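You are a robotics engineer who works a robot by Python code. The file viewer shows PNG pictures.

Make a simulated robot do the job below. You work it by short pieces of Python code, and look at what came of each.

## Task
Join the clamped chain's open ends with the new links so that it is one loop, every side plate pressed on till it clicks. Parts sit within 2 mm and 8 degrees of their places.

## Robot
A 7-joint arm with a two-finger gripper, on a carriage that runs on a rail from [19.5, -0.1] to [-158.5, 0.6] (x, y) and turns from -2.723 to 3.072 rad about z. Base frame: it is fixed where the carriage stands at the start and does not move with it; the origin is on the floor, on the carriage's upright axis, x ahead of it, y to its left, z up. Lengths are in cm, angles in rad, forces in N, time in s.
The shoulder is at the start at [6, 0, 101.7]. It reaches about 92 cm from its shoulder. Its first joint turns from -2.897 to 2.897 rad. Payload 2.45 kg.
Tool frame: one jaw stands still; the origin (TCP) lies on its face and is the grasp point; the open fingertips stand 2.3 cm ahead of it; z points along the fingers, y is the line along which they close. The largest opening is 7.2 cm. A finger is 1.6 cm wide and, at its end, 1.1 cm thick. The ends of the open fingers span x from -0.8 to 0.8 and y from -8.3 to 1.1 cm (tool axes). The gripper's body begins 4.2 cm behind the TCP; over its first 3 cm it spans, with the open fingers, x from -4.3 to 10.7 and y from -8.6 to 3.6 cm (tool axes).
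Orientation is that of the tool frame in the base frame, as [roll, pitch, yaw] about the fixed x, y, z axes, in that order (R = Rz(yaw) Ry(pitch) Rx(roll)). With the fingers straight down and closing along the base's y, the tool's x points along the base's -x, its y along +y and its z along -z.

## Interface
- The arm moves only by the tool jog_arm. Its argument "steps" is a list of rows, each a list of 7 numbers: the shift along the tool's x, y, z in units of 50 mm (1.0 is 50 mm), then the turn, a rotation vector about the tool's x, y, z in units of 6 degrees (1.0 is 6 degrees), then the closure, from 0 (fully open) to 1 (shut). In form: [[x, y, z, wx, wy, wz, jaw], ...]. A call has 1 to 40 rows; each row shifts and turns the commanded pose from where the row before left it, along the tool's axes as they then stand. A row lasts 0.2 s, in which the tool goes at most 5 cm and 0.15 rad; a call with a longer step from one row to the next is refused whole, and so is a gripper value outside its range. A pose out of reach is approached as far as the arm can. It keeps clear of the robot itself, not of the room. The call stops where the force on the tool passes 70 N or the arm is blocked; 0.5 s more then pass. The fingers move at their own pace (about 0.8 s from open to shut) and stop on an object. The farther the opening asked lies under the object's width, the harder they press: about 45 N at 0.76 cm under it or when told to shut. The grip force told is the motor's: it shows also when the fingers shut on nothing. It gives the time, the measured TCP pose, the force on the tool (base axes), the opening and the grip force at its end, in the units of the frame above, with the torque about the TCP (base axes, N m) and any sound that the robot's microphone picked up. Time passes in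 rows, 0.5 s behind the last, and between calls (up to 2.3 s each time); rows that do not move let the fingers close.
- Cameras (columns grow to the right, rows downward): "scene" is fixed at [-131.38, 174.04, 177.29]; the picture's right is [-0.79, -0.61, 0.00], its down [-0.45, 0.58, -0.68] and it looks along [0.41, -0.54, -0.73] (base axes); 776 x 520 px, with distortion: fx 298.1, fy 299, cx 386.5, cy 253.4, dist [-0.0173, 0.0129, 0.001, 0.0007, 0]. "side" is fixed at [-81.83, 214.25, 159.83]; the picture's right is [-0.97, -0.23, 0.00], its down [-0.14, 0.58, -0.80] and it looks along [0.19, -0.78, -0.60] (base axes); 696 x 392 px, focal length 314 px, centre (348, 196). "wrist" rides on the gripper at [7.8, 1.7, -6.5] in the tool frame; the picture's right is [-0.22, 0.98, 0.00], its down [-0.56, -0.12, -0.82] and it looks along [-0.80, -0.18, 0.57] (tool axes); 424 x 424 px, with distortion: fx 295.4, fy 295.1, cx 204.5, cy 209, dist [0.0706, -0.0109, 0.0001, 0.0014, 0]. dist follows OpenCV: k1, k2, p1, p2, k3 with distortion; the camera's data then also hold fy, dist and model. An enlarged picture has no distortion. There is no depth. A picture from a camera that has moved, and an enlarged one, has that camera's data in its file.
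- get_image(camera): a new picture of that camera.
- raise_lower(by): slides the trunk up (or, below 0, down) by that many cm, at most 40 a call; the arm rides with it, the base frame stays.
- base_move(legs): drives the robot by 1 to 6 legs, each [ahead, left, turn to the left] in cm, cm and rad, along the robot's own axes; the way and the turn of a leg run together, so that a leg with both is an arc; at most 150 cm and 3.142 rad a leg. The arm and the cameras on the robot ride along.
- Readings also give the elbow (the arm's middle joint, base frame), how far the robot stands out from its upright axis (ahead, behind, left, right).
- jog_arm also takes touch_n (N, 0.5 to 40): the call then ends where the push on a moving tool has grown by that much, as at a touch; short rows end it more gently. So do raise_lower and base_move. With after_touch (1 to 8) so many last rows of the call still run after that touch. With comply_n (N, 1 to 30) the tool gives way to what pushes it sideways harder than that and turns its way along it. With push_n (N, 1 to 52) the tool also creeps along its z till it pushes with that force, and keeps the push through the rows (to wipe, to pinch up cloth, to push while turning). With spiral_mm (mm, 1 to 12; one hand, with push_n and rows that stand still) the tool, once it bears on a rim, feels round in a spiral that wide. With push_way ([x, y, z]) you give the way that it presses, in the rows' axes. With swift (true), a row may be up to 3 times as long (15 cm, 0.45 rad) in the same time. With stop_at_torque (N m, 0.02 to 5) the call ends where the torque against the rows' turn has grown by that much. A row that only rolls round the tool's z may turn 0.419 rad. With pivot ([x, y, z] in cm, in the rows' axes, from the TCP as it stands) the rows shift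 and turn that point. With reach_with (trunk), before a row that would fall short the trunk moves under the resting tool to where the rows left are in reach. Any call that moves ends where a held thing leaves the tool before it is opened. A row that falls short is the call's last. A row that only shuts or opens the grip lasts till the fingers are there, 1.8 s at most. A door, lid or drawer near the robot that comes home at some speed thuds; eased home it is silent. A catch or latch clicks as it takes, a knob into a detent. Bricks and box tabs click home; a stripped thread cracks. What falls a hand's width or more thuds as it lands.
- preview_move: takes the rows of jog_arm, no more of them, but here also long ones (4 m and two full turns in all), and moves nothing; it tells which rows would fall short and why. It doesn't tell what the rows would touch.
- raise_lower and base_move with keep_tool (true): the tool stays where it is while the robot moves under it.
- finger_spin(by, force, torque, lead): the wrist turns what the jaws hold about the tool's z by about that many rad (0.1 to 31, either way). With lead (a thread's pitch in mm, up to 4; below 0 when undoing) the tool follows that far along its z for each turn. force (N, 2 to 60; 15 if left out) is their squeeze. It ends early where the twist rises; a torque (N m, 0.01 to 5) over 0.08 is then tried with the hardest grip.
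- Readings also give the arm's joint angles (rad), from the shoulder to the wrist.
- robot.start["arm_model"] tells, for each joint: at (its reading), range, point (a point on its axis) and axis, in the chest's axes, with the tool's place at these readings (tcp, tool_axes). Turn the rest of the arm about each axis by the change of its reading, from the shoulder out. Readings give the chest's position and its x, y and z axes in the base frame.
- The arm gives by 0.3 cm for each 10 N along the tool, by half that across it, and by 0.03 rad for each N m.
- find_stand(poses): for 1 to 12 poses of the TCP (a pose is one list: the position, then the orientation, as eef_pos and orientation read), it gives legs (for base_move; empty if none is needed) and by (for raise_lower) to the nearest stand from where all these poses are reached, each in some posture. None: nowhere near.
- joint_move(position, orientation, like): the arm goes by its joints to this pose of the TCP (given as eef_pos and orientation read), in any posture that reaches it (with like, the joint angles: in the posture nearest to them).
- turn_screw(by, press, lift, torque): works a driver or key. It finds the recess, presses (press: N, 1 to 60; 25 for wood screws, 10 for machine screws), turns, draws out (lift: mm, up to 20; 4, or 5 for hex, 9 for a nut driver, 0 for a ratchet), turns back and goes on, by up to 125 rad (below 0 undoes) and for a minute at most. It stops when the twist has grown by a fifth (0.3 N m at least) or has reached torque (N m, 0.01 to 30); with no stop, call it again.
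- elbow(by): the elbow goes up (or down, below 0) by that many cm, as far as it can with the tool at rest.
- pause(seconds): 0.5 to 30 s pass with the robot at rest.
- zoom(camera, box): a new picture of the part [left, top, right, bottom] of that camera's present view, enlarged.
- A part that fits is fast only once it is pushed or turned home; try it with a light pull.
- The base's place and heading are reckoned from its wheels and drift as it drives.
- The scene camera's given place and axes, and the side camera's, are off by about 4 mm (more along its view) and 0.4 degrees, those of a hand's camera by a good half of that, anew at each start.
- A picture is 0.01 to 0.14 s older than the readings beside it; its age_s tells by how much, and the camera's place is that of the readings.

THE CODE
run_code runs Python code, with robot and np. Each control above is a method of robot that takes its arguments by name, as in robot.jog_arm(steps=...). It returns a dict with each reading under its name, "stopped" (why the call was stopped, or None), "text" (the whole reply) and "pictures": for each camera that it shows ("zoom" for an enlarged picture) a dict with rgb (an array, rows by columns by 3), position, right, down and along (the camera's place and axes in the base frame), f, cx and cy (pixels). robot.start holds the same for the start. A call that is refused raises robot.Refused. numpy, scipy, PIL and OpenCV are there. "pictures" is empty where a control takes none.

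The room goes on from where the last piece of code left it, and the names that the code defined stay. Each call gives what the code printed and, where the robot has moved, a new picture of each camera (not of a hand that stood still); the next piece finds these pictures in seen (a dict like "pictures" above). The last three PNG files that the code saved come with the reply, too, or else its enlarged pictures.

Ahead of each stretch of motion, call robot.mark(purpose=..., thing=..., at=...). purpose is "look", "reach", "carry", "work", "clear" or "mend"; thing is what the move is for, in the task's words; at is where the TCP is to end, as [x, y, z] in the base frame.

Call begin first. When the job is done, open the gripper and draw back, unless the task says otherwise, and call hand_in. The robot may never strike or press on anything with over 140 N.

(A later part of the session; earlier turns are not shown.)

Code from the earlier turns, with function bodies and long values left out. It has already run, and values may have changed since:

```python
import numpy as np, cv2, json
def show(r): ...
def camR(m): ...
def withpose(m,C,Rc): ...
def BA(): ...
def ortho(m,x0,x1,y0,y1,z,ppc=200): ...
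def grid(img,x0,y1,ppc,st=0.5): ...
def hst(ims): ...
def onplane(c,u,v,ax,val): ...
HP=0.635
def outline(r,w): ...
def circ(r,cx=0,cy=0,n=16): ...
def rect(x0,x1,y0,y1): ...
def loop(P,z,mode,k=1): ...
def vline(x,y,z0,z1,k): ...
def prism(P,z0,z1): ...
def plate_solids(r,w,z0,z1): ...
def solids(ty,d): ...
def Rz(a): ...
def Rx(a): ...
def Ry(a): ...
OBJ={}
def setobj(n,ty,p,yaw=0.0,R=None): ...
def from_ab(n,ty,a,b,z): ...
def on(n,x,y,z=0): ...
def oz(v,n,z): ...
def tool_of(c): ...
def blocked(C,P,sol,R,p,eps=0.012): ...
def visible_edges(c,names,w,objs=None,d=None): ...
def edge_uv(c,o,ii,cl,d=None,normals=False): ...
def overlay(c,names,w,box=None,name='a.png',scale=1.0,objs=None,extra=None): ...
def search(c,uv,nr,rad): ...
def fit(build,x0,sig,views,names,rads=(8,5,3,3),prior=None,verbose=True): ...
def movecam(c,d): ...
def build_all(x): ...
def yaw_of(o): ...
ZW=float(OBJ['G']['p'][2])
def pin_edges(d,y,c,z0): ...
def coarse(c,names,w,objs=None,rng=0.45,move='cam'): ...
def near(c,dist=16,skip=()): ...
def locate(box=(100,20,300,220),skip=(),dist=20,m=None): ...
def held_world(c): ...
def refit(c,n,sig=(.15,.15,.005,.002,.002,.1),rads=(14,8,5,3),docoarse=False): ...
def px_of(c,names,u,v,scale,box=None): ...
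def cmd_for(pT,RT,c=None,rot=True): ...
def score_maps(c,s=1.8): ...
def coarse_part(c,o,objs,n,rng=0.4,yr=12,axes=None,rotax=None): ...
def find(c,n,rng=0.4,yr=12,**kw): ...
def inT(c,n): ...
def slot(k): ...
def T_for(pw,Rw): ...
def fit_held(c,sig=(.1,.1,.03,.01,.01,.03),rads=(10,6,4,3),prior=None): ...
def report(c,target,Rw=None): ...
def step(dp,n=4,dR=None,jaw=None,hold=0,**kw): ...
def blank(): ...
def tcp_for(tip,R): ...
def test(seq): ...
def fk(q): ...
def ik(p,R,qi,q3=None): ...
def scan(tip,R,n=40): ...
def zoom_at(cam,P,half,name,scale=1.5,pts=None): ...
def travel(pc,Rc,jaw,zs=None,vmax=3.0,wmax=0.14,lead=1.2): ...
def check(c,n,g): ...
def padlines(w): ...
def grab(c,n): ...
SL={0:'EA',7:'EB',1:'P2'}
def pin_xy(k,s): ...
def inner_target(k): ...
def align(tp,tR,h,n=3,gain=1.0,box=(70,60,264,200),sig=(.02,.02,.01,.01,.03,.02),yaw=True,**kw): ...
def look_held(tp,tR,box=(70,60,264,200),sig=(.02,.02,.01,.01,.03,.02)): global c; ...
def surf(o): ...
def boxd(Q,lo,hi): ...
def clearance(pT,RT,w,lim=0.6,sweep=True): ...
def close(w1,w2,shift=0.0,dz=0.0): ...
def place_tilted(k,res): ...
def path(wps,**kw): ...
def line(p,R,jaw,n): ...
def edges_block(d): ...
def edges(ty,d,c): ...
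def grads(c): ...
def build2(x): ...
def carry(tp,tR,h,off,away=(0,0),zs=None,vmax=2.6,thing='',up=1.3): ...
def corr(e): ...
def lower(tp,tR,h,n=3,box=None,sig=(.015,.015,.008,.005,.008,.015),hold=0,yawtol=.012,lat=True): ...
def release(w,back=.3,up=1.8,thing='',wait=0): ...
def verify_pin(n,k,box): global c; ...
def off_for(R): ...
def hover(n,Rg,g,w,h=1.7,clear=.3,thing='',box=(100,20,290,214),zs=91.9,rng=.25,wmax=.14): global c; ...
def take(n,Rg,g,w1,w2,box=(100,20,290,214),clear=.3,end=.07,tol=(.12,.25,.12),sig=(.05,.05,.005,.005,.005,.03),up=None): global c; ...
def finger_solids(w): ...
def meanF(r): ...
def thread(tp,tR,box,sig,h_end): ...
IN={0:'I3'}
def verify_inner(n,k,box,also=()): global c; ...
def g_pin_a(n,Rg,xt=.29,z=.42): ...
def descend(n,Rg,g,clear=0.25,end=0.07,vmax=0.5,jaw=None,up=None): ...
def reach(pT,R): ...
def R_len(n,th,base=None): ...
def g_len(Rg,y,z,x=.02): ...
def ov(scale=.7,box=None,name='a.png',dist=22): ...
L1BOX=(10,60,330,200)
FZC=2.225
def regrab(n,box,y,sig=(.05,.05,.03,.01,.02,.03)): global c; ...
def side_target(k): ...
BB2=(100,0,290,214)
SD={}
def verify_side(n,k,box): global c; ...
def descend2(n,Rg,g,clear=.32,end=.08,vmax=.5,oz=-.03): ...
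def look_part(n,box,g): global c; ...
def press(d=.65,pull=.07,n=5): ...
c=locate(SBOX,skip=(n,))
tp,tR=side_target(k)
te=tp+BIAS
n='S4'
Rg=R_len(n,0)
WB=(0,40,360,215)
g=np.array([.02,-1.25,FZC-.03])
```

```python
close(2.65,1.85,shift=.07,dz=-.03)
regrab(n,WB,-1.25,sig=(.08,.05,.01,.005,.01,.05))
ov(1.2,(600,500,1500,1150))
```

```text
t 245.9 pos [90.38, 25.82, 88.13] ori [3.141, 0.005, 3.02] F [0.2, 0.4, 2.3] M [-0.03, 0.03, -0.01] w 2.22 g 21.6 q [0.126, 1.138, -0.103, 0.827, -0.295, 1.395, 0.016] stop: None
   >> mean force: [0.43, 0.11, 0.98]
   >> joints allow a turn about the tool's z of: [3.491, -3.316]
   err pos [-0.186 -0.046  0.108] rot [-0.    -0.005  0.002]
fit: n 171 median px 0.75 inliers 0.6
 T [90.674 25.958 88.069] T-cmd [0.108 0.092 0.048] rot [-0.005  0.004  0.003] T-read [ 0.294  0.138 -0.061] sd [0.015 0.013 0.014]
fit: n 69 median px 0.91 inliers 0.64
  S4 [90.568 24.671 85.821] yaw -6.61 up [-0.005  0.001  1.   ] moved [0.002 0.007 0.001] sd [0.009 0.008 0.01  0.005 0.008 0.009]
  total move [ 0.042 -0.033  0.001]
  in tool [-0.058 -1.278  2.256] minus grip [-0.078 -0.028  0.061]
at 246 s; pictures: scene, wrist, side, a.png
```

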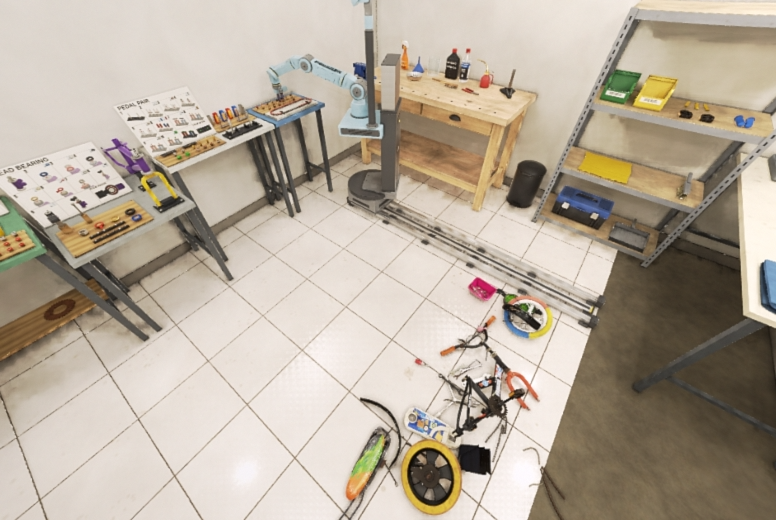

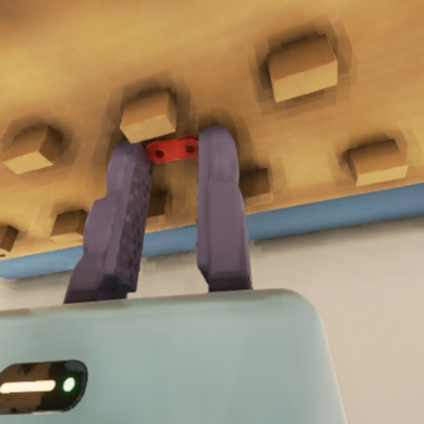

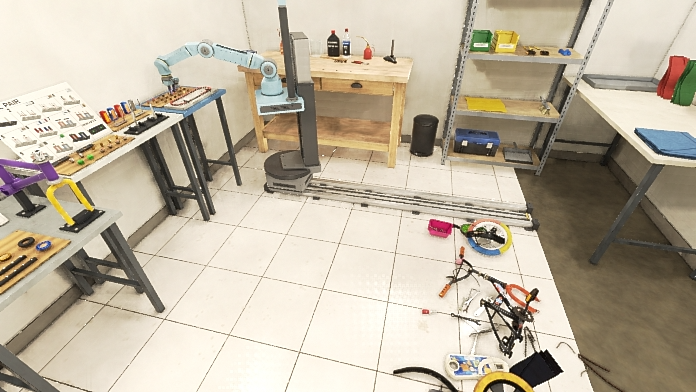

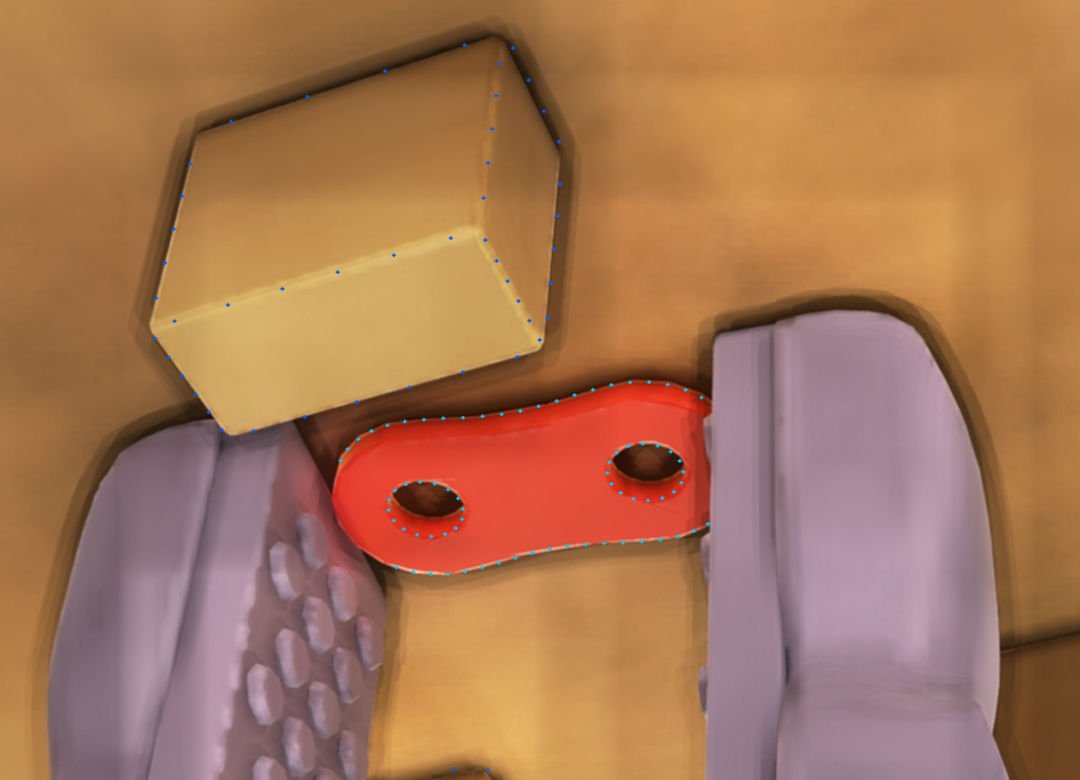

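```python
k=3;tp,tR=side_target(k);OFFL=np.array([.115,.025,-.06])
carry(tp,tR,.28+.5,OFFL,thing='side plate')
sgP=(.02,.012,.02,.008,.04,.02)
e,w=look_held(tp,tR,L1BOX,sgP);ov(.8)
```

```text
t 249.0 pos [66.92, 29.51, 90.89] ori [-3.14, -0.002, -3.129] F [0.3, 0.3, 0.4] M [-0.02, -0.02, 0.0] w 2.22 g 21.3 q [-0.11, 0.632, -0.066, 1.841, -0.138, 0.785, 0.288] stop: None
   >> joints allow a turn about the tool's z of: [4.712, -4.014]
   err pos [-0.081 -0.101  0.042] rot [ 0.004 -0.007 -0.   ]
fit: n 750 median px 0.73 inliers 0.75
 T [67.063 29.567 90.885] T-cmd [ 0.062 -0.044  0.037] rot [ 0.001 -0.003  0.   ] T-read [ 0.143  0.057 -0.005] sd [0.022 0.018 0.018]
fit: n 72 median px 0.64 inliers 0.84
  held [-0.055 -1.272  2.263] d [ 0.003  0.006  0.007 -0.     0.008  0.006] sd [0.013 0.007 0.014 0.007 0.012 0.009]
  PART-TARGET [-0.049 -0.061  0.869] rot deg [ 0.032  0.28  -0.333]
at 249 s; pictures: scene, wrist, side, a.png
```

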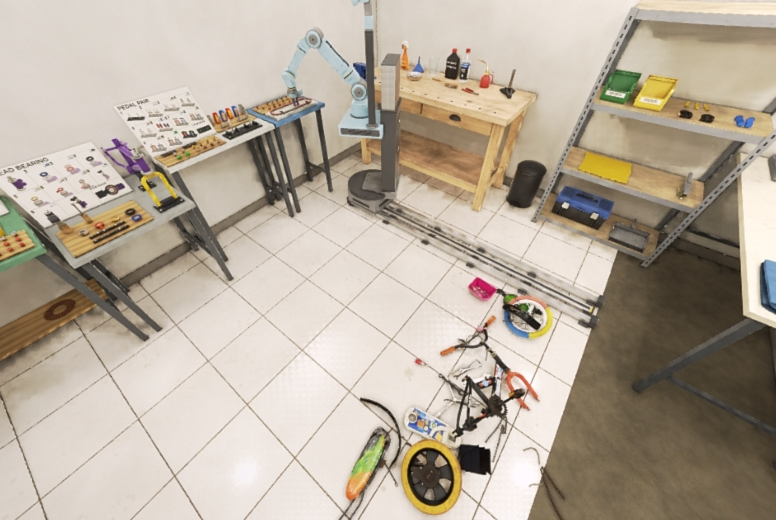

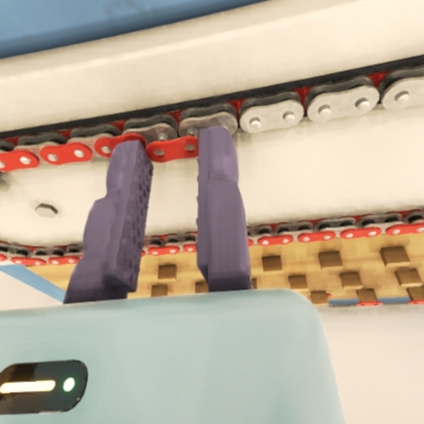

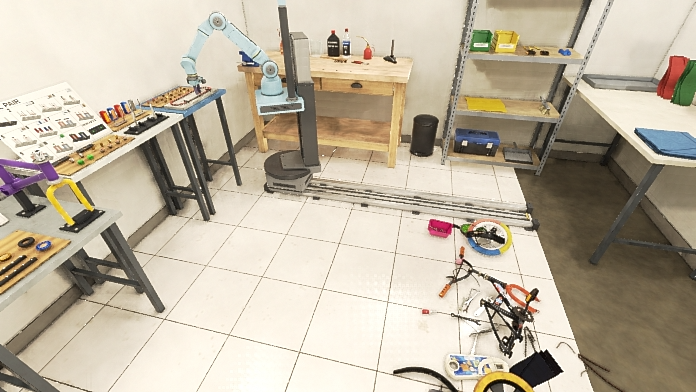

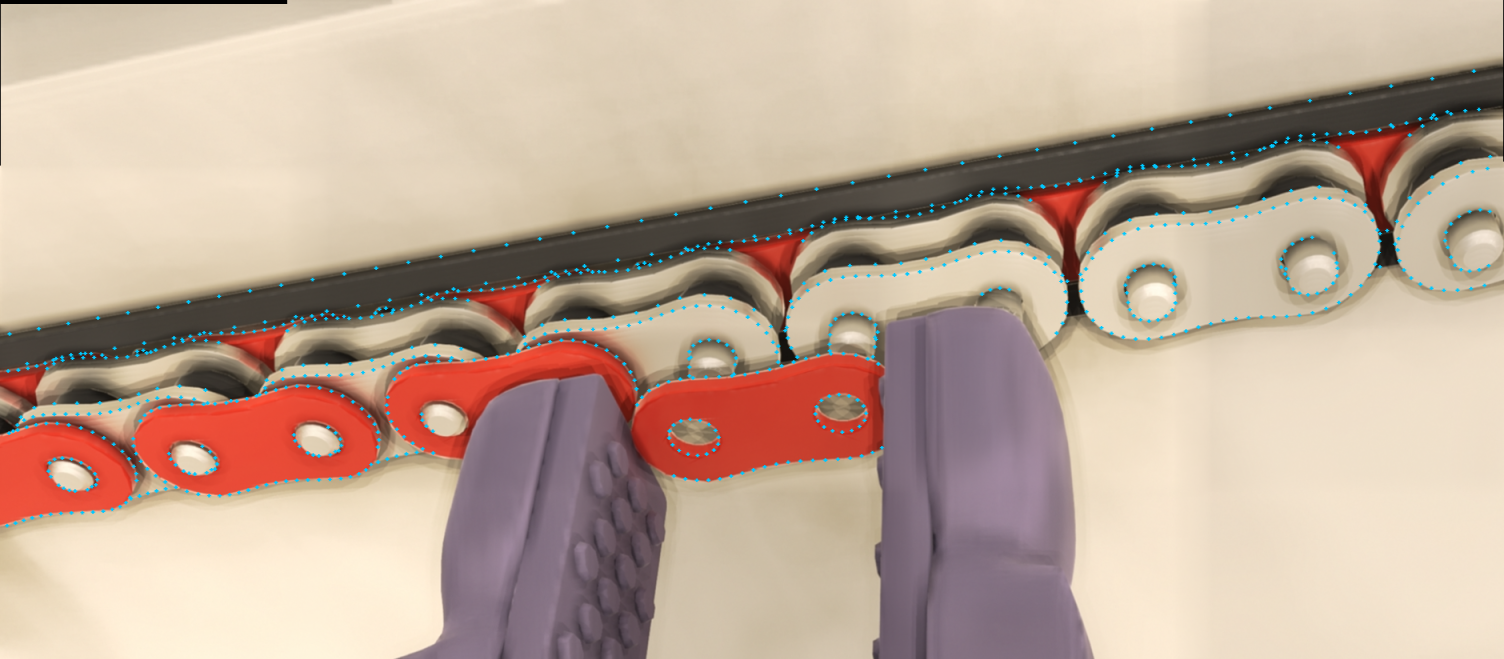

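```python
def pins_target(k):
    """refit the two inner links on pin link k and the pin link itself; mean place of its pins"""
    a=IN[k-1] if k>0 else 'IA';b=IN[k] if k<7 else 'IB'
    for m_ in(a,b):
        if m_ not in('IA','IB'): refit(c,m_,sig=(.02,.02,.002,.002,.002,.02),rads=(5,4,3))
    if 0<k<7: refit(c,SL[k],sig=(.015,.015,.002,.002,.002,.015),rads=(5,4,3))
    ha=OBJ[a]['p']+OBJ[a]['R']@[0,HP,0];hb=OBJ[b]['p']+OBJ[b]['R']@[0,-HP,0];pa,pb=pin_xy(k,-1),pin_xy(k,1)
    print('  holes',ha[:2],hb[:2],'pins',pa[:2],pb[:2]);A=(ha+pa)[:2]/2;B_=(hb+pb)[:2]/2
    return np.r_[(A+B_)/2,ZW+.93],Rz(np.arctan2(-(B_-A)[0],(B_-A)[1]))
tp,tR=pins_target(3);te=tp+[0,.02,0]
sgP2=(.008,.006,.006,.004,.01,.01)
e,w=lower(te,tR,.40,n=3,box=L1BOX,sig=sgP2);ov(1.2,(600,600,1500,1150))
```

```text
fit: n 64 median px 0.69 inliers 0.79
  I4 [67.188 27.081 86.978] yaw 1.05 up [-0.     0.001  1.   ] moved [ 0.003  0.01  -0.   ] sd [0.005 0.007 0.002 0.002 0.002 0.007]
fit: n 76 median px 0.67 inliers 0.8
  I2 [67.144 29.627 86.978] yaw -0.0 up [-0.001  0.     1.   ] moved [-0.     0.001  0.   ] sd [0.004 0.005 0.002 0.002 0.002 0.006]
fit: n 27 median px 0.72 inliers 0.71
  P3 [67.173 28.347 86.828] yaw 0.99 up [-0.001 -0.     1.   ] moved [ 0.003 -0.     0.   ] sd [0.007 0.007 0.002 0.002 0.002 0.011]
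  holes [67.176 27.716] [67.144 28.992] pins [67.184 27.712] [67.162 28.982]
  PART-TARGET [-0.046 -0.085  0.869] rot deg [ 0.032  0.28  -0.52 ]
t 249.9 pos [66.75, 29.45, 90.37] ori [-3.14, -0.002, -3.129] F [-0.6, -0.1, 0.5] M [-0.01, -0.01, -0.02] w 2.22 g 21.7 q [-0.112, 0.641, -0.066, 1.845, -0.134, 0.771, 0.293] stop: None
   >> joints allow a turn about the tool's z of: [4.712, -4.014]
   err pos [-0.272 -0.211 -0.009] rot [ 0.004 -0.007 -0.   ]
fit: n 656 median px 0.75 inliers 0.75
 T [66.99  29.658 90.361] T-cmd [-0.031 -0.003 -0.017] rot [-0.001 -0.004 -0.001] T-read [ 0.24   0.208 -0.009] sd [0.022 0.021 0.02 ]
fit: n 72 median px 0.73 inliers 0.89
  held [-0.056 -1.272  2.262] d [-0.001  0.    -0.     0.     0.003 -0.   ] sd [0.005 0.004 0.005 0.004 0.008 0.006]
  PART-TARGET [-0.118  0.001  0.349] rot deg [-0.093  0.419 -0.608]
at 250 s; pictures: scene, wrist, side, a.png
```

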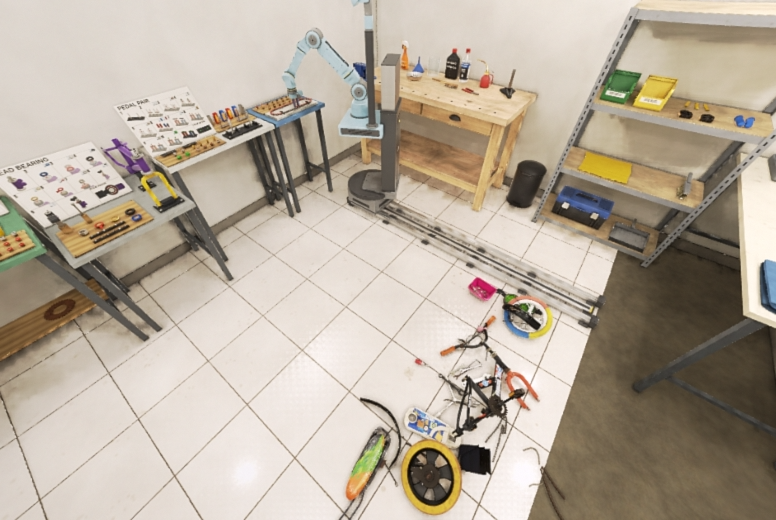

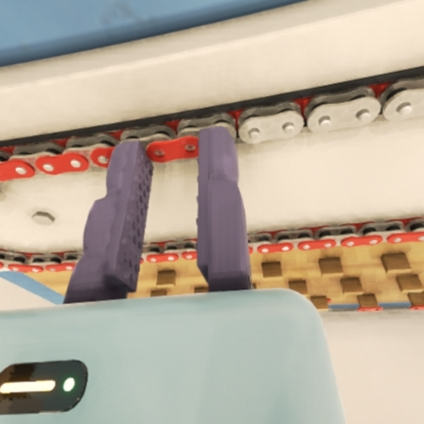

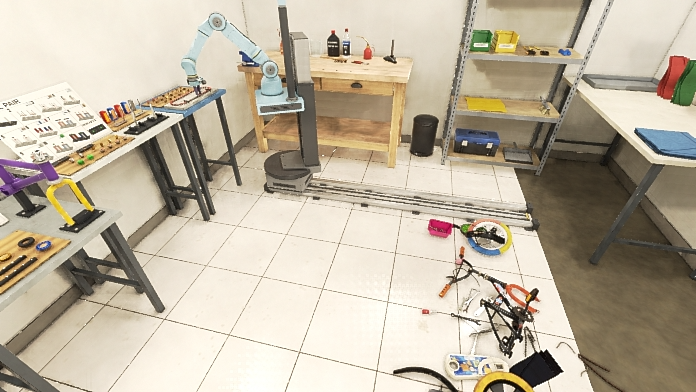

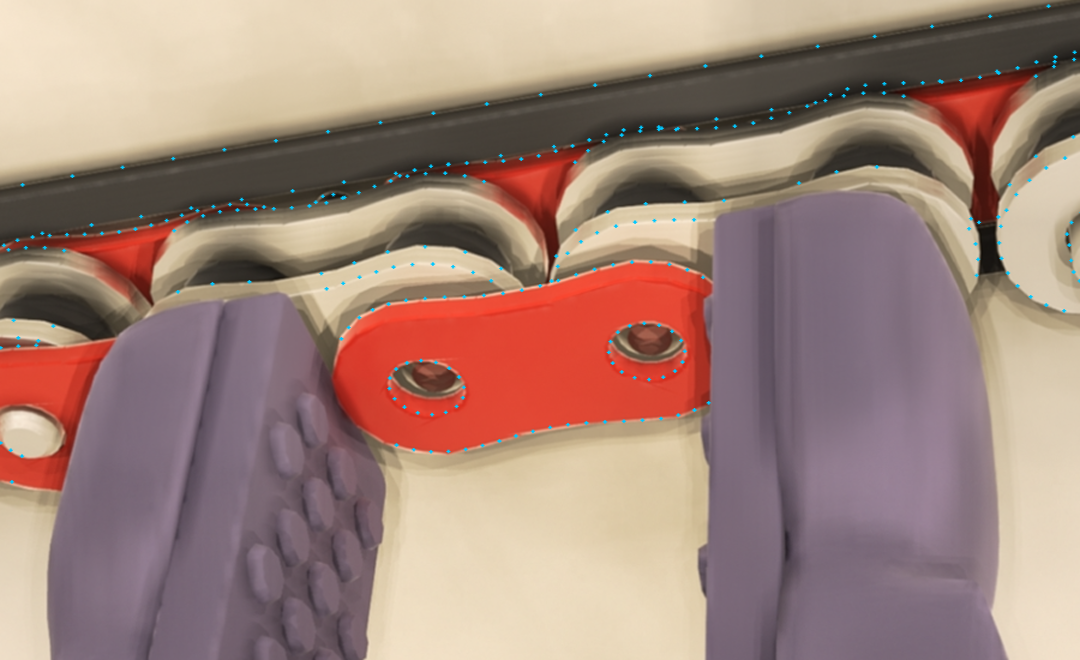

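```python
r=step([.06,0,0],n=2,hold=1)
e,w=look_held(te,tR,L1BOX,sgP2);ov(1.2,(600,600,1500,1150))
```

```text
t 250.6 pos [67.01, 29.59, 90.46] ori [-3.14, -0.002, -3.129] F [0.5, 0.2, 0.3] M [-0.03, -0.01, -0.05] w 2.22 g 22.1 q [-0.11, 0.642, -0.066, 1.841, -0.134, 0.773, 0.291] stop: None
   >> joints allow a turn about the tool's z of: [4.712, -4.014]
   err pos [-0.072 -0.071  0.081] rot [ 0.004 -0.007 -0.   ]
fit: n 675 median px 0.76 inliers 0.75
 T [67.113 29.649 90.367] T-cmd [ 0.031 -0.012 -0.012] rot [-0.    -0.004 -0.   ] T-read [ 0.103  0.059 -0.093] sd [0.022 0.02  0.019]
fit: n 71 median px 0.69 inliers 0.9
  held [-0.056 -1.272  2.263] d [ 0.     0.     0.     0.     0.002 -0.   ] sd [0.005 0.004 0.005 0.004 0.008 0.006]
  PART-TARGET [ 0.006 -0.004  0.353] rot deg [-0.029  0.508 -0.543]
at 251 s; pictures: scene, wrist, side, a.png
```

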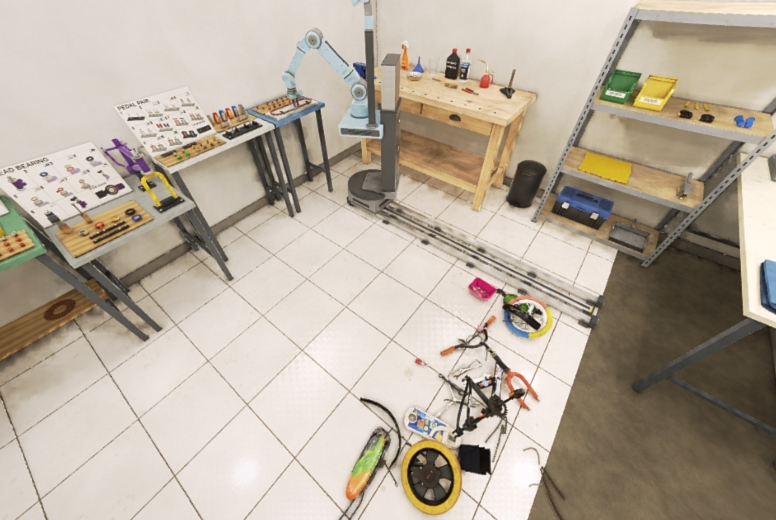

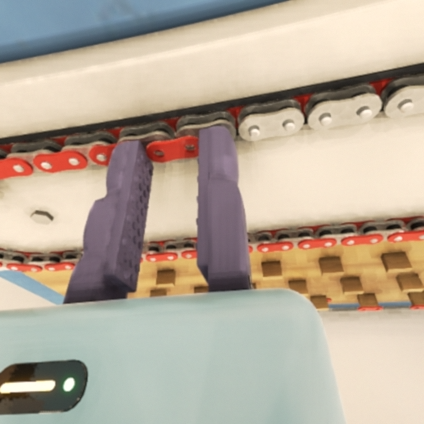

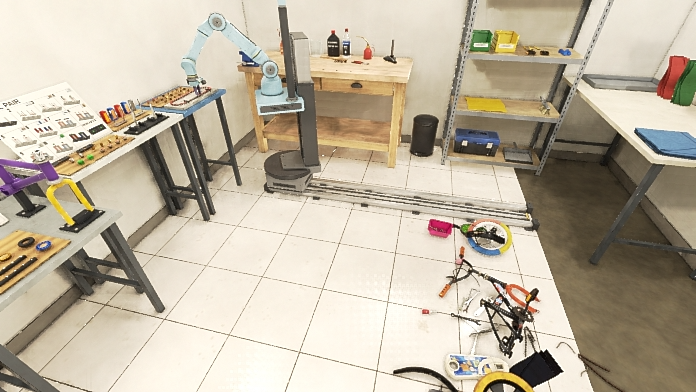

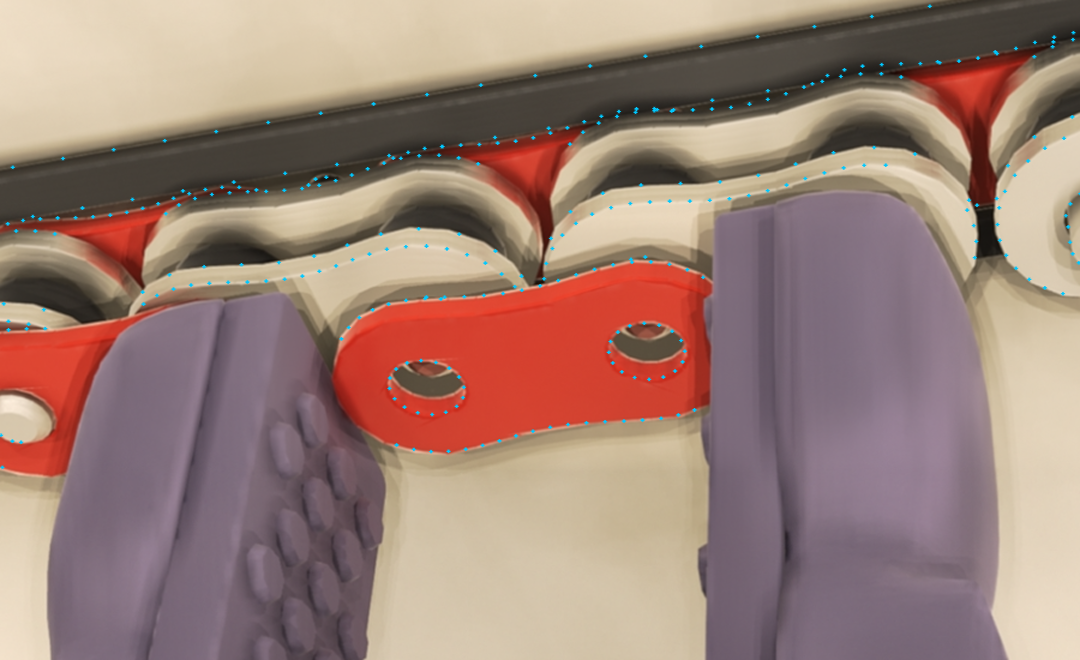

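```python
release(3.05,.15,1.5,'side plate',wait=1)
def verify_loose(n,k,tp,tR,box,z=1.08):
    global c
    setobj(n,'side',np.r_[tp[:2],ZW+z],R=tR);SD[k]=n
    c=locate(box,skip=(n,));refit(c,n,sig=(.03,.05,.1,.08,.05,.05),rads=(12,8,5,3));print('  plate bottom over the floor',round(OBJ[n]['p'][2]-ZW,3),'off its pins',OBJ[n]['p'][:2]-tp[:2])
verify_loose('S4',3,tp,tR,L1BOX);ov(1.5,(600,450,1500,1000))
```

```text
t 252.6 pos [66.86, 29.89, 91.92] ori [-3.14, -0.002, -3.129] F [-0.9, -0.2, 0.8] M [-0.01, 0.0, -0.01] w 3.02 g 0.0 q [-0.117, 0.618, -0.07, 1.829, -0.148, 0.815, 0.286] stop: None
   >> joints allow a turn about the tool's z of: [4.712, -4.014]
   err pos [-0.22   0.079  0.042] rot [ 0.004 -0.007 -0.   ]
fit: n 811 median px 0.67 inliers 0.75
 T [67.061 29.887 91.87 ] T-cmd [-0.019  0.077 -0.008] rot [-0.001 -0.004 -0.   ] T-read [ 0.201 -0.003 -0.05 ] sd [0.024 0.02  0.019]
fit: n 88 median px 0.57 inliers 0.94
  S4 [67.154 28.333 87.91 ] yaw 0.28 up [0.003 0.018 1.   ] moved [-0.013 -0.017  0.002] sd [0.025 0.011 0.032 0.017 0.015 0.015]
  plate bottom over the floor 1.082 off its pins [-0.013 -0.017]
at 253 s; pictures: scene, wrist, side, a.png
```

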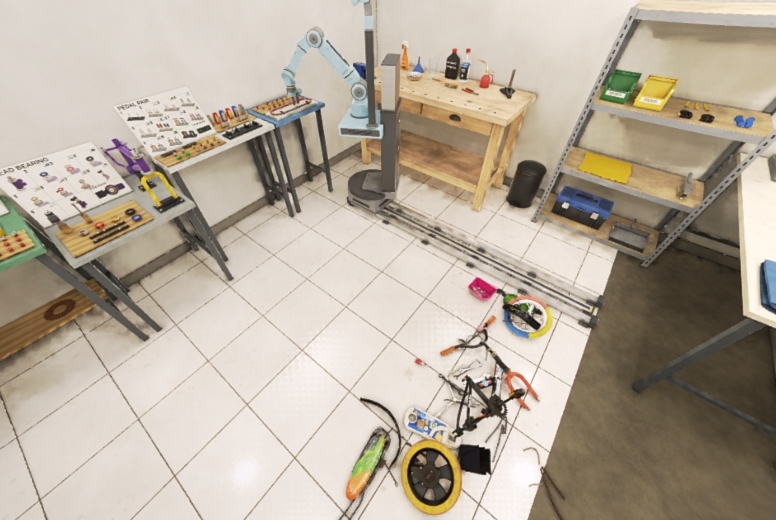

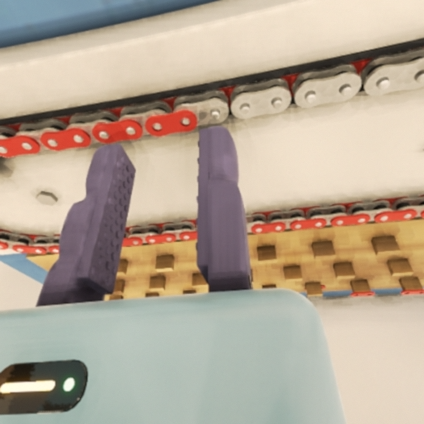

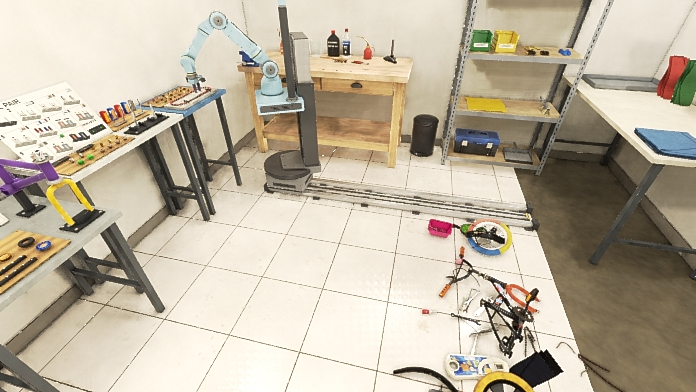

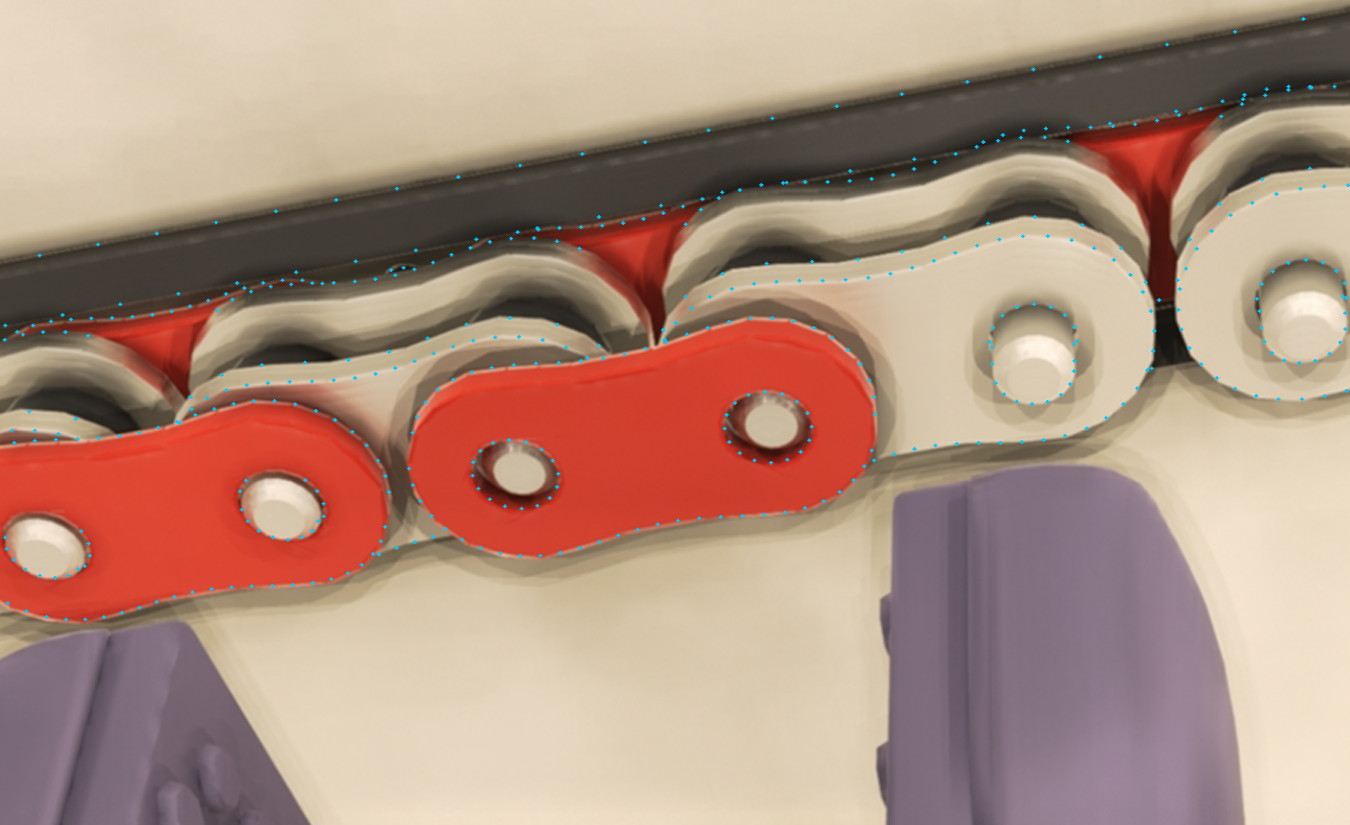

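```python
FZC=2.245
n='S1';Rg=R_len(n,0);g=np.array([.42,-1.27,FZC-.03])
hover(n,Rg,g,3.05,h=1.9,clear=.3,thing='side plate',box=WB)
ov(.7);check(c,n,g)
```

```text
clearance [('b1', 'fix', 0.32), ('S1', 'fix', 0.36), ('S1', 'mov', 0.39)]
t 255.4 pos [89.58, 16.19, 89.96] ori [3.138, 0.0, -2.923] F [0.7, 0.1, -0.5] M [0.01, -0.05, -0.02] w 3.02 g 0.2 q [0.29, 0.997, -0.019, 1.079, -0.326, 1.253, -0.377] stop: None
   >> joints allow a turn about the tool's z of: [4.712, -2.967]
   err pos [-0.141  0.01  -0.004] rot [0.004 0.001 0.002]
fit: n 157 median px 0.78 inliers 0.78
 T [89.778 16.172 89.885] T-cmd [ 0.057 -0.008 -0.079] rot [0.001 0.002 0.002] T-read [ 0.198 -0.018 -0.075] sd [0.017 0.018 0.018]
fit: n 63 median px 0.42 inliers 0.95
  S1 [89.808 14.59  85.819] yaw 12.3 up [0. 0. 1.] moved [-0.005  0.006  0.   ] sd [0.006 0.005 0.005 0.002 0.002 0.007]
  total move [ 0.005 -0.004  0.   ]
  in tool [ 0.308 -1.554  4.064] minus grip [-0.112 -0.284  1.849]
at 255 s; pictures: scene, wrist, side, a.png
```

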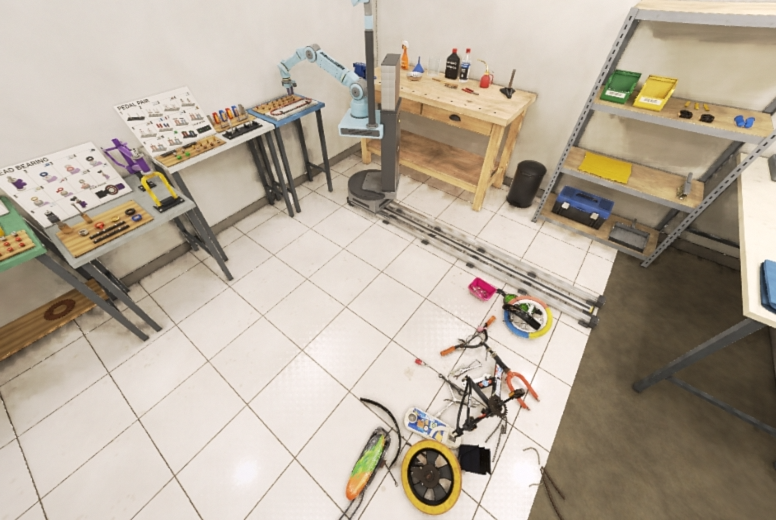

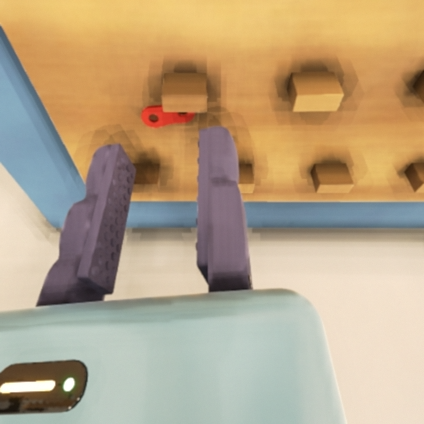

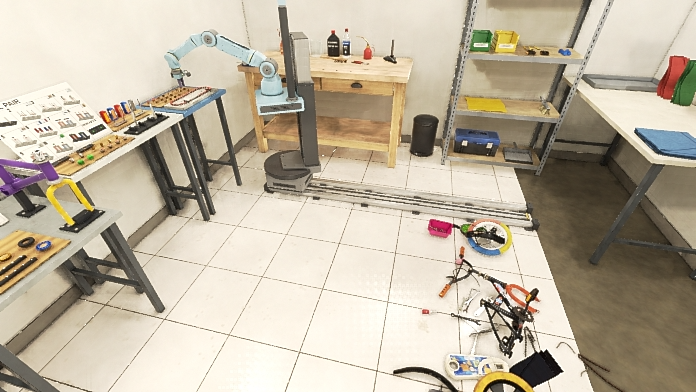

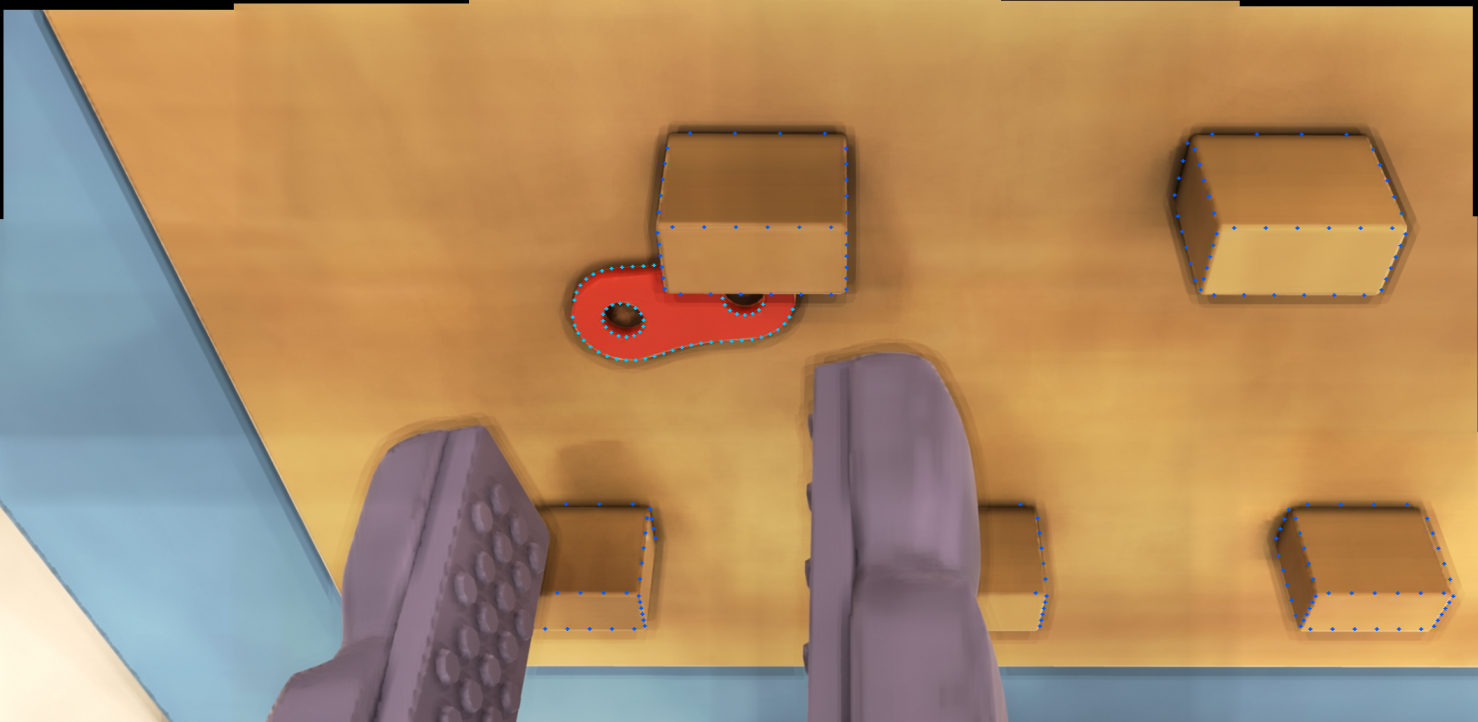

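```python
descend2(n,Rg,g,clear=.3,end=.03,oz=-.03);q=look_part(n,WB,g)
if 2.2<q[2]<2.29 and q[0]<.58:
    close(2.65,1.85)
    regrab(n,WB,-1.275,sig=(.08,.05,.01,.005,.01,.05))
ov(1.2,(600,500,1500,1150))
```

```text
t 257.4 pos [89.87, 16.0, 88.08] ori [3.138, 0.0, -2.923] F [0.9, -0.5, -0.3] M [-0.02, -0.01, -0.01] w 3.02 g 0.0 q [0.293, 1.025, -0.017, 1.077, -0.316, 1.22, -0.368] stop: None
   >> joints allow a turn about the tool's z of: [4.712, -2.967]
   err pos [-0.005  0.01   0.004] rot [0.004 0.001 0.002]
fit: n 110 median px 0.75 inliers 0.7
 T [89.985 16.032 88.1  ] T-cmd [0.111 0.042 0.023] rot [-0.     0.001  0.003] T-read [0.115 0.032 0.02 ] sd [0.016 0.016 0.017]
fit: n 56 median px 0.42 inliers 0.93
  S1 [89.821 14.591 85.819] yaw 12.31 up [0. 0. 1.] moved [0.012 0.001 0.   ] sd [0.005 0.005 0.003 0.002 0.002 0.008]
  in tool [ 0.474 -1.369  2.281] minus grip [ 0.054 -0.099  0.066]
t 258.4 pos [89.88, 16.0, 88.08] ori [3.14, 0.0, -2.923] F [-0.5, -0.3, 0.0] M [0.03, 0.0, -0.02] w 2.2 g 21.5 q [0.293, 1.025, -0.017, 1.077, -0.316, 1.22, -0.368] stop: None
   >> mean force: [-0.15, 0.01, 0.13]
   >> joints allow a turn about the tool's z of: [4.712, -2.967]
   err pos [0.005 0.01  0.004] rot [0.002 0.    0.002]
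fit: n 109 median px 0.89 inliers 0.73
 T [89.984 16.028 88.103] T-cmd [0.109 0.038 0.027] rot [-0.001  0.     0.002] T-read [0.104 0.028 0.023] sd [0.017 0.017 0.018]
fit: n 46 median px 0.75 inliers 0.8
  S1 [89.821 14.681 85.82 ] yaw 12.02 up [-0.003  0.     1.   ] moved [-0.     0.002  0.001] sd [0.011 0.008 0.01  0.005 0.009 0.01 ]
  total move [0.02  0.002 0.001]
  in tool [ 0.45  -1.278  2.284] minus grip [ 0.03  -0.008  0.069]
at 258 s; pictures: scene, wrist, side, a.png
```

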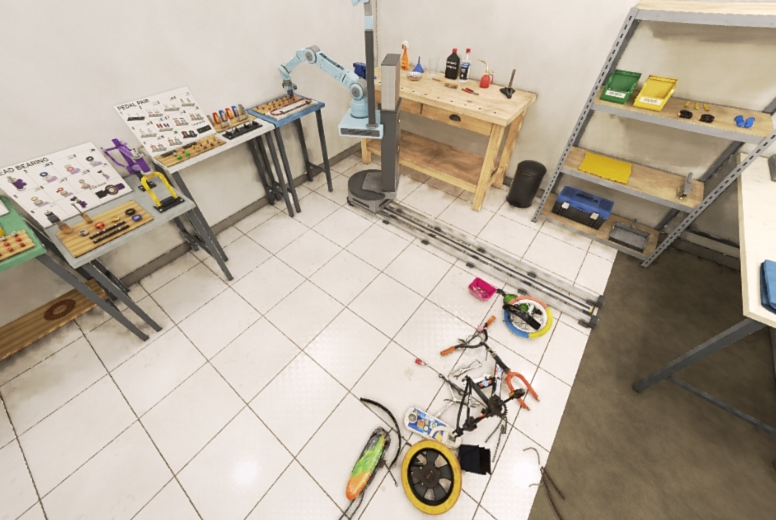

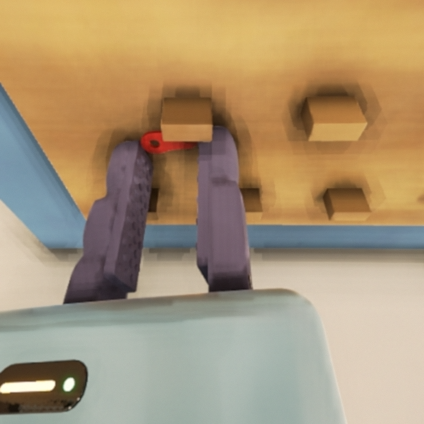

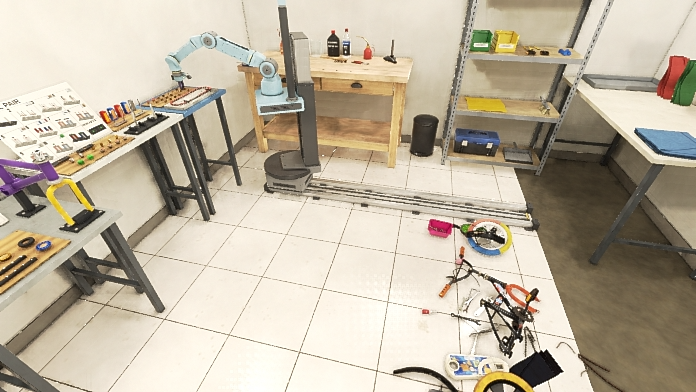

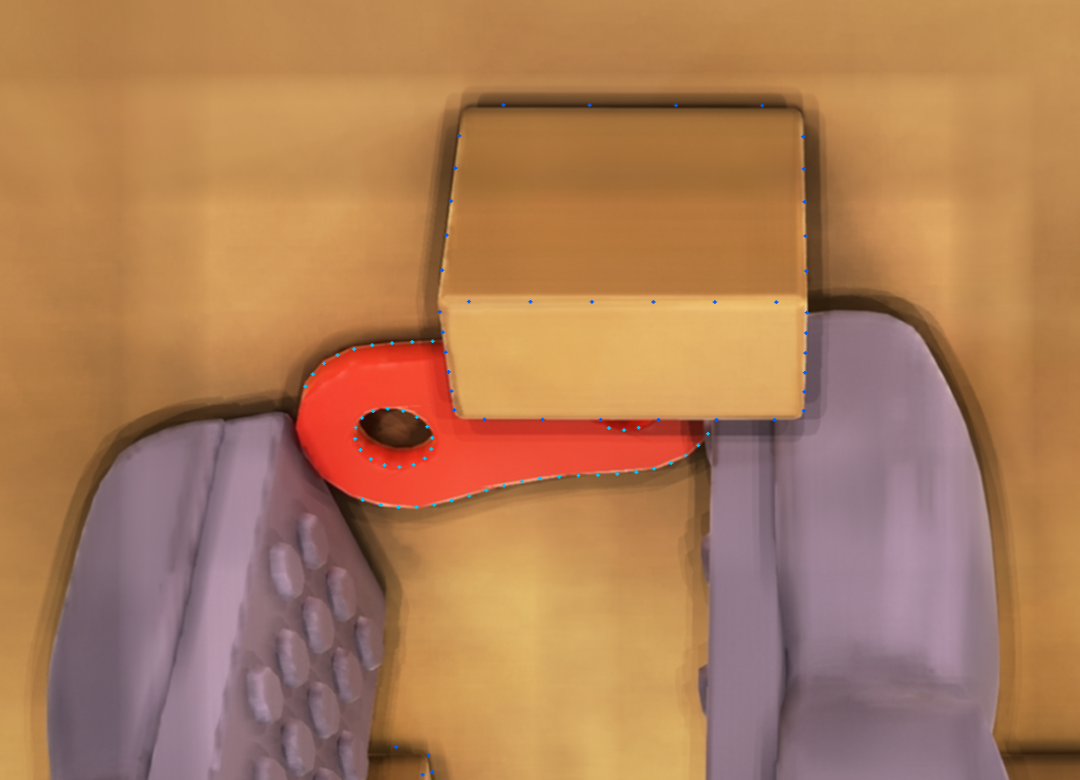

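```python
k=4;tp,tR=side_target(k);OFFL=np.array([.05,.0,-.02])
carry(tp+[0,.02,0],tR,.28+.5,OFFL,away=(.15,0),thing='side plate')
e,w=look_held(tp,tR,L1BOX,sgP)
tp,tR=pins_target(k);te=tp+[0,.025,0];e,w=report(c,te,tR);ov(.8)
```

```text
t 261.7 pos [67.56, 31.99, 90.89] ori [3.14, 0.0, 3.141] F [0.2, -0.1, -0.1] M [-0.01, -0.03, 0.02] w 2.2 g 21.2 q [-0.138, 0.665, -0.058, 1.772, -0.157, 0.819, 0.337] stop: None
   >> joints allow a turn about the tool's z of: [4.712, -4.014]
   err pos [-0.016 -0.197  0.049] rot [ 0.001 -0.004  0.009]
fit: n 740 median px 0.66 inliers 0.78
 T [67.66  32.166 90.811] T-cmd [ 0.083 -0.021 -0.03 ] rot [-0.004 -0.003  0.007] T-read [ 0.1    0.176 -0.079] sd [0.021 0.017 0.017]
fit: n 73 median px 0.68 inliers 0.87
  held [ 0.455 -1.274  2.29 ] d [ 0.005  0.003  0.006  0.001  0.011 -0.003] sd [0.012 0.006 0.014 0.007 0.012 0.008]
  PART-TARGET [ 0.044 -0.01   0.767] rot deg [-0.244  0.432  0.54 ]
fit: n 65 median px 0.69 inliers 0.75
  I2 [67.144 29.632 86.978] yaw -0.24 up [-0.001  0.001  1.   ] moved [0.    0.004 0.   ] sd [0.004 0.006 0.002 0.002 0.002 0.007]
fit: n 76 median px 0.52 inliers 0.84
  I5 [67.158 32.168 86.978] yaw 0.15 up [-0. -0.  1.] moved [-0.001 -0.002  0.   ] sd [0.004 0.005 0.002 0.002 0.002 0.006]
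fit: n 20 median px 1.1 inliers 0.52
  P5 [67.161 30.897 86.829] yaw -1.12 up [-0.  0.  1.] moved [0.005 0.002 0.   ] sd [0.008 0.008 0.002 0.002 0.002 0.012]
  holes [67.147 30.267] [67.16  31.533] pins [67.149 30.262] [67.173 31.532]
  PART-TARGET [ 0.043 -0.038  0.767] rot deg [-0.245  0.432  0.315]
at 262 s; pictures: scene, wrist, side, a.png
```

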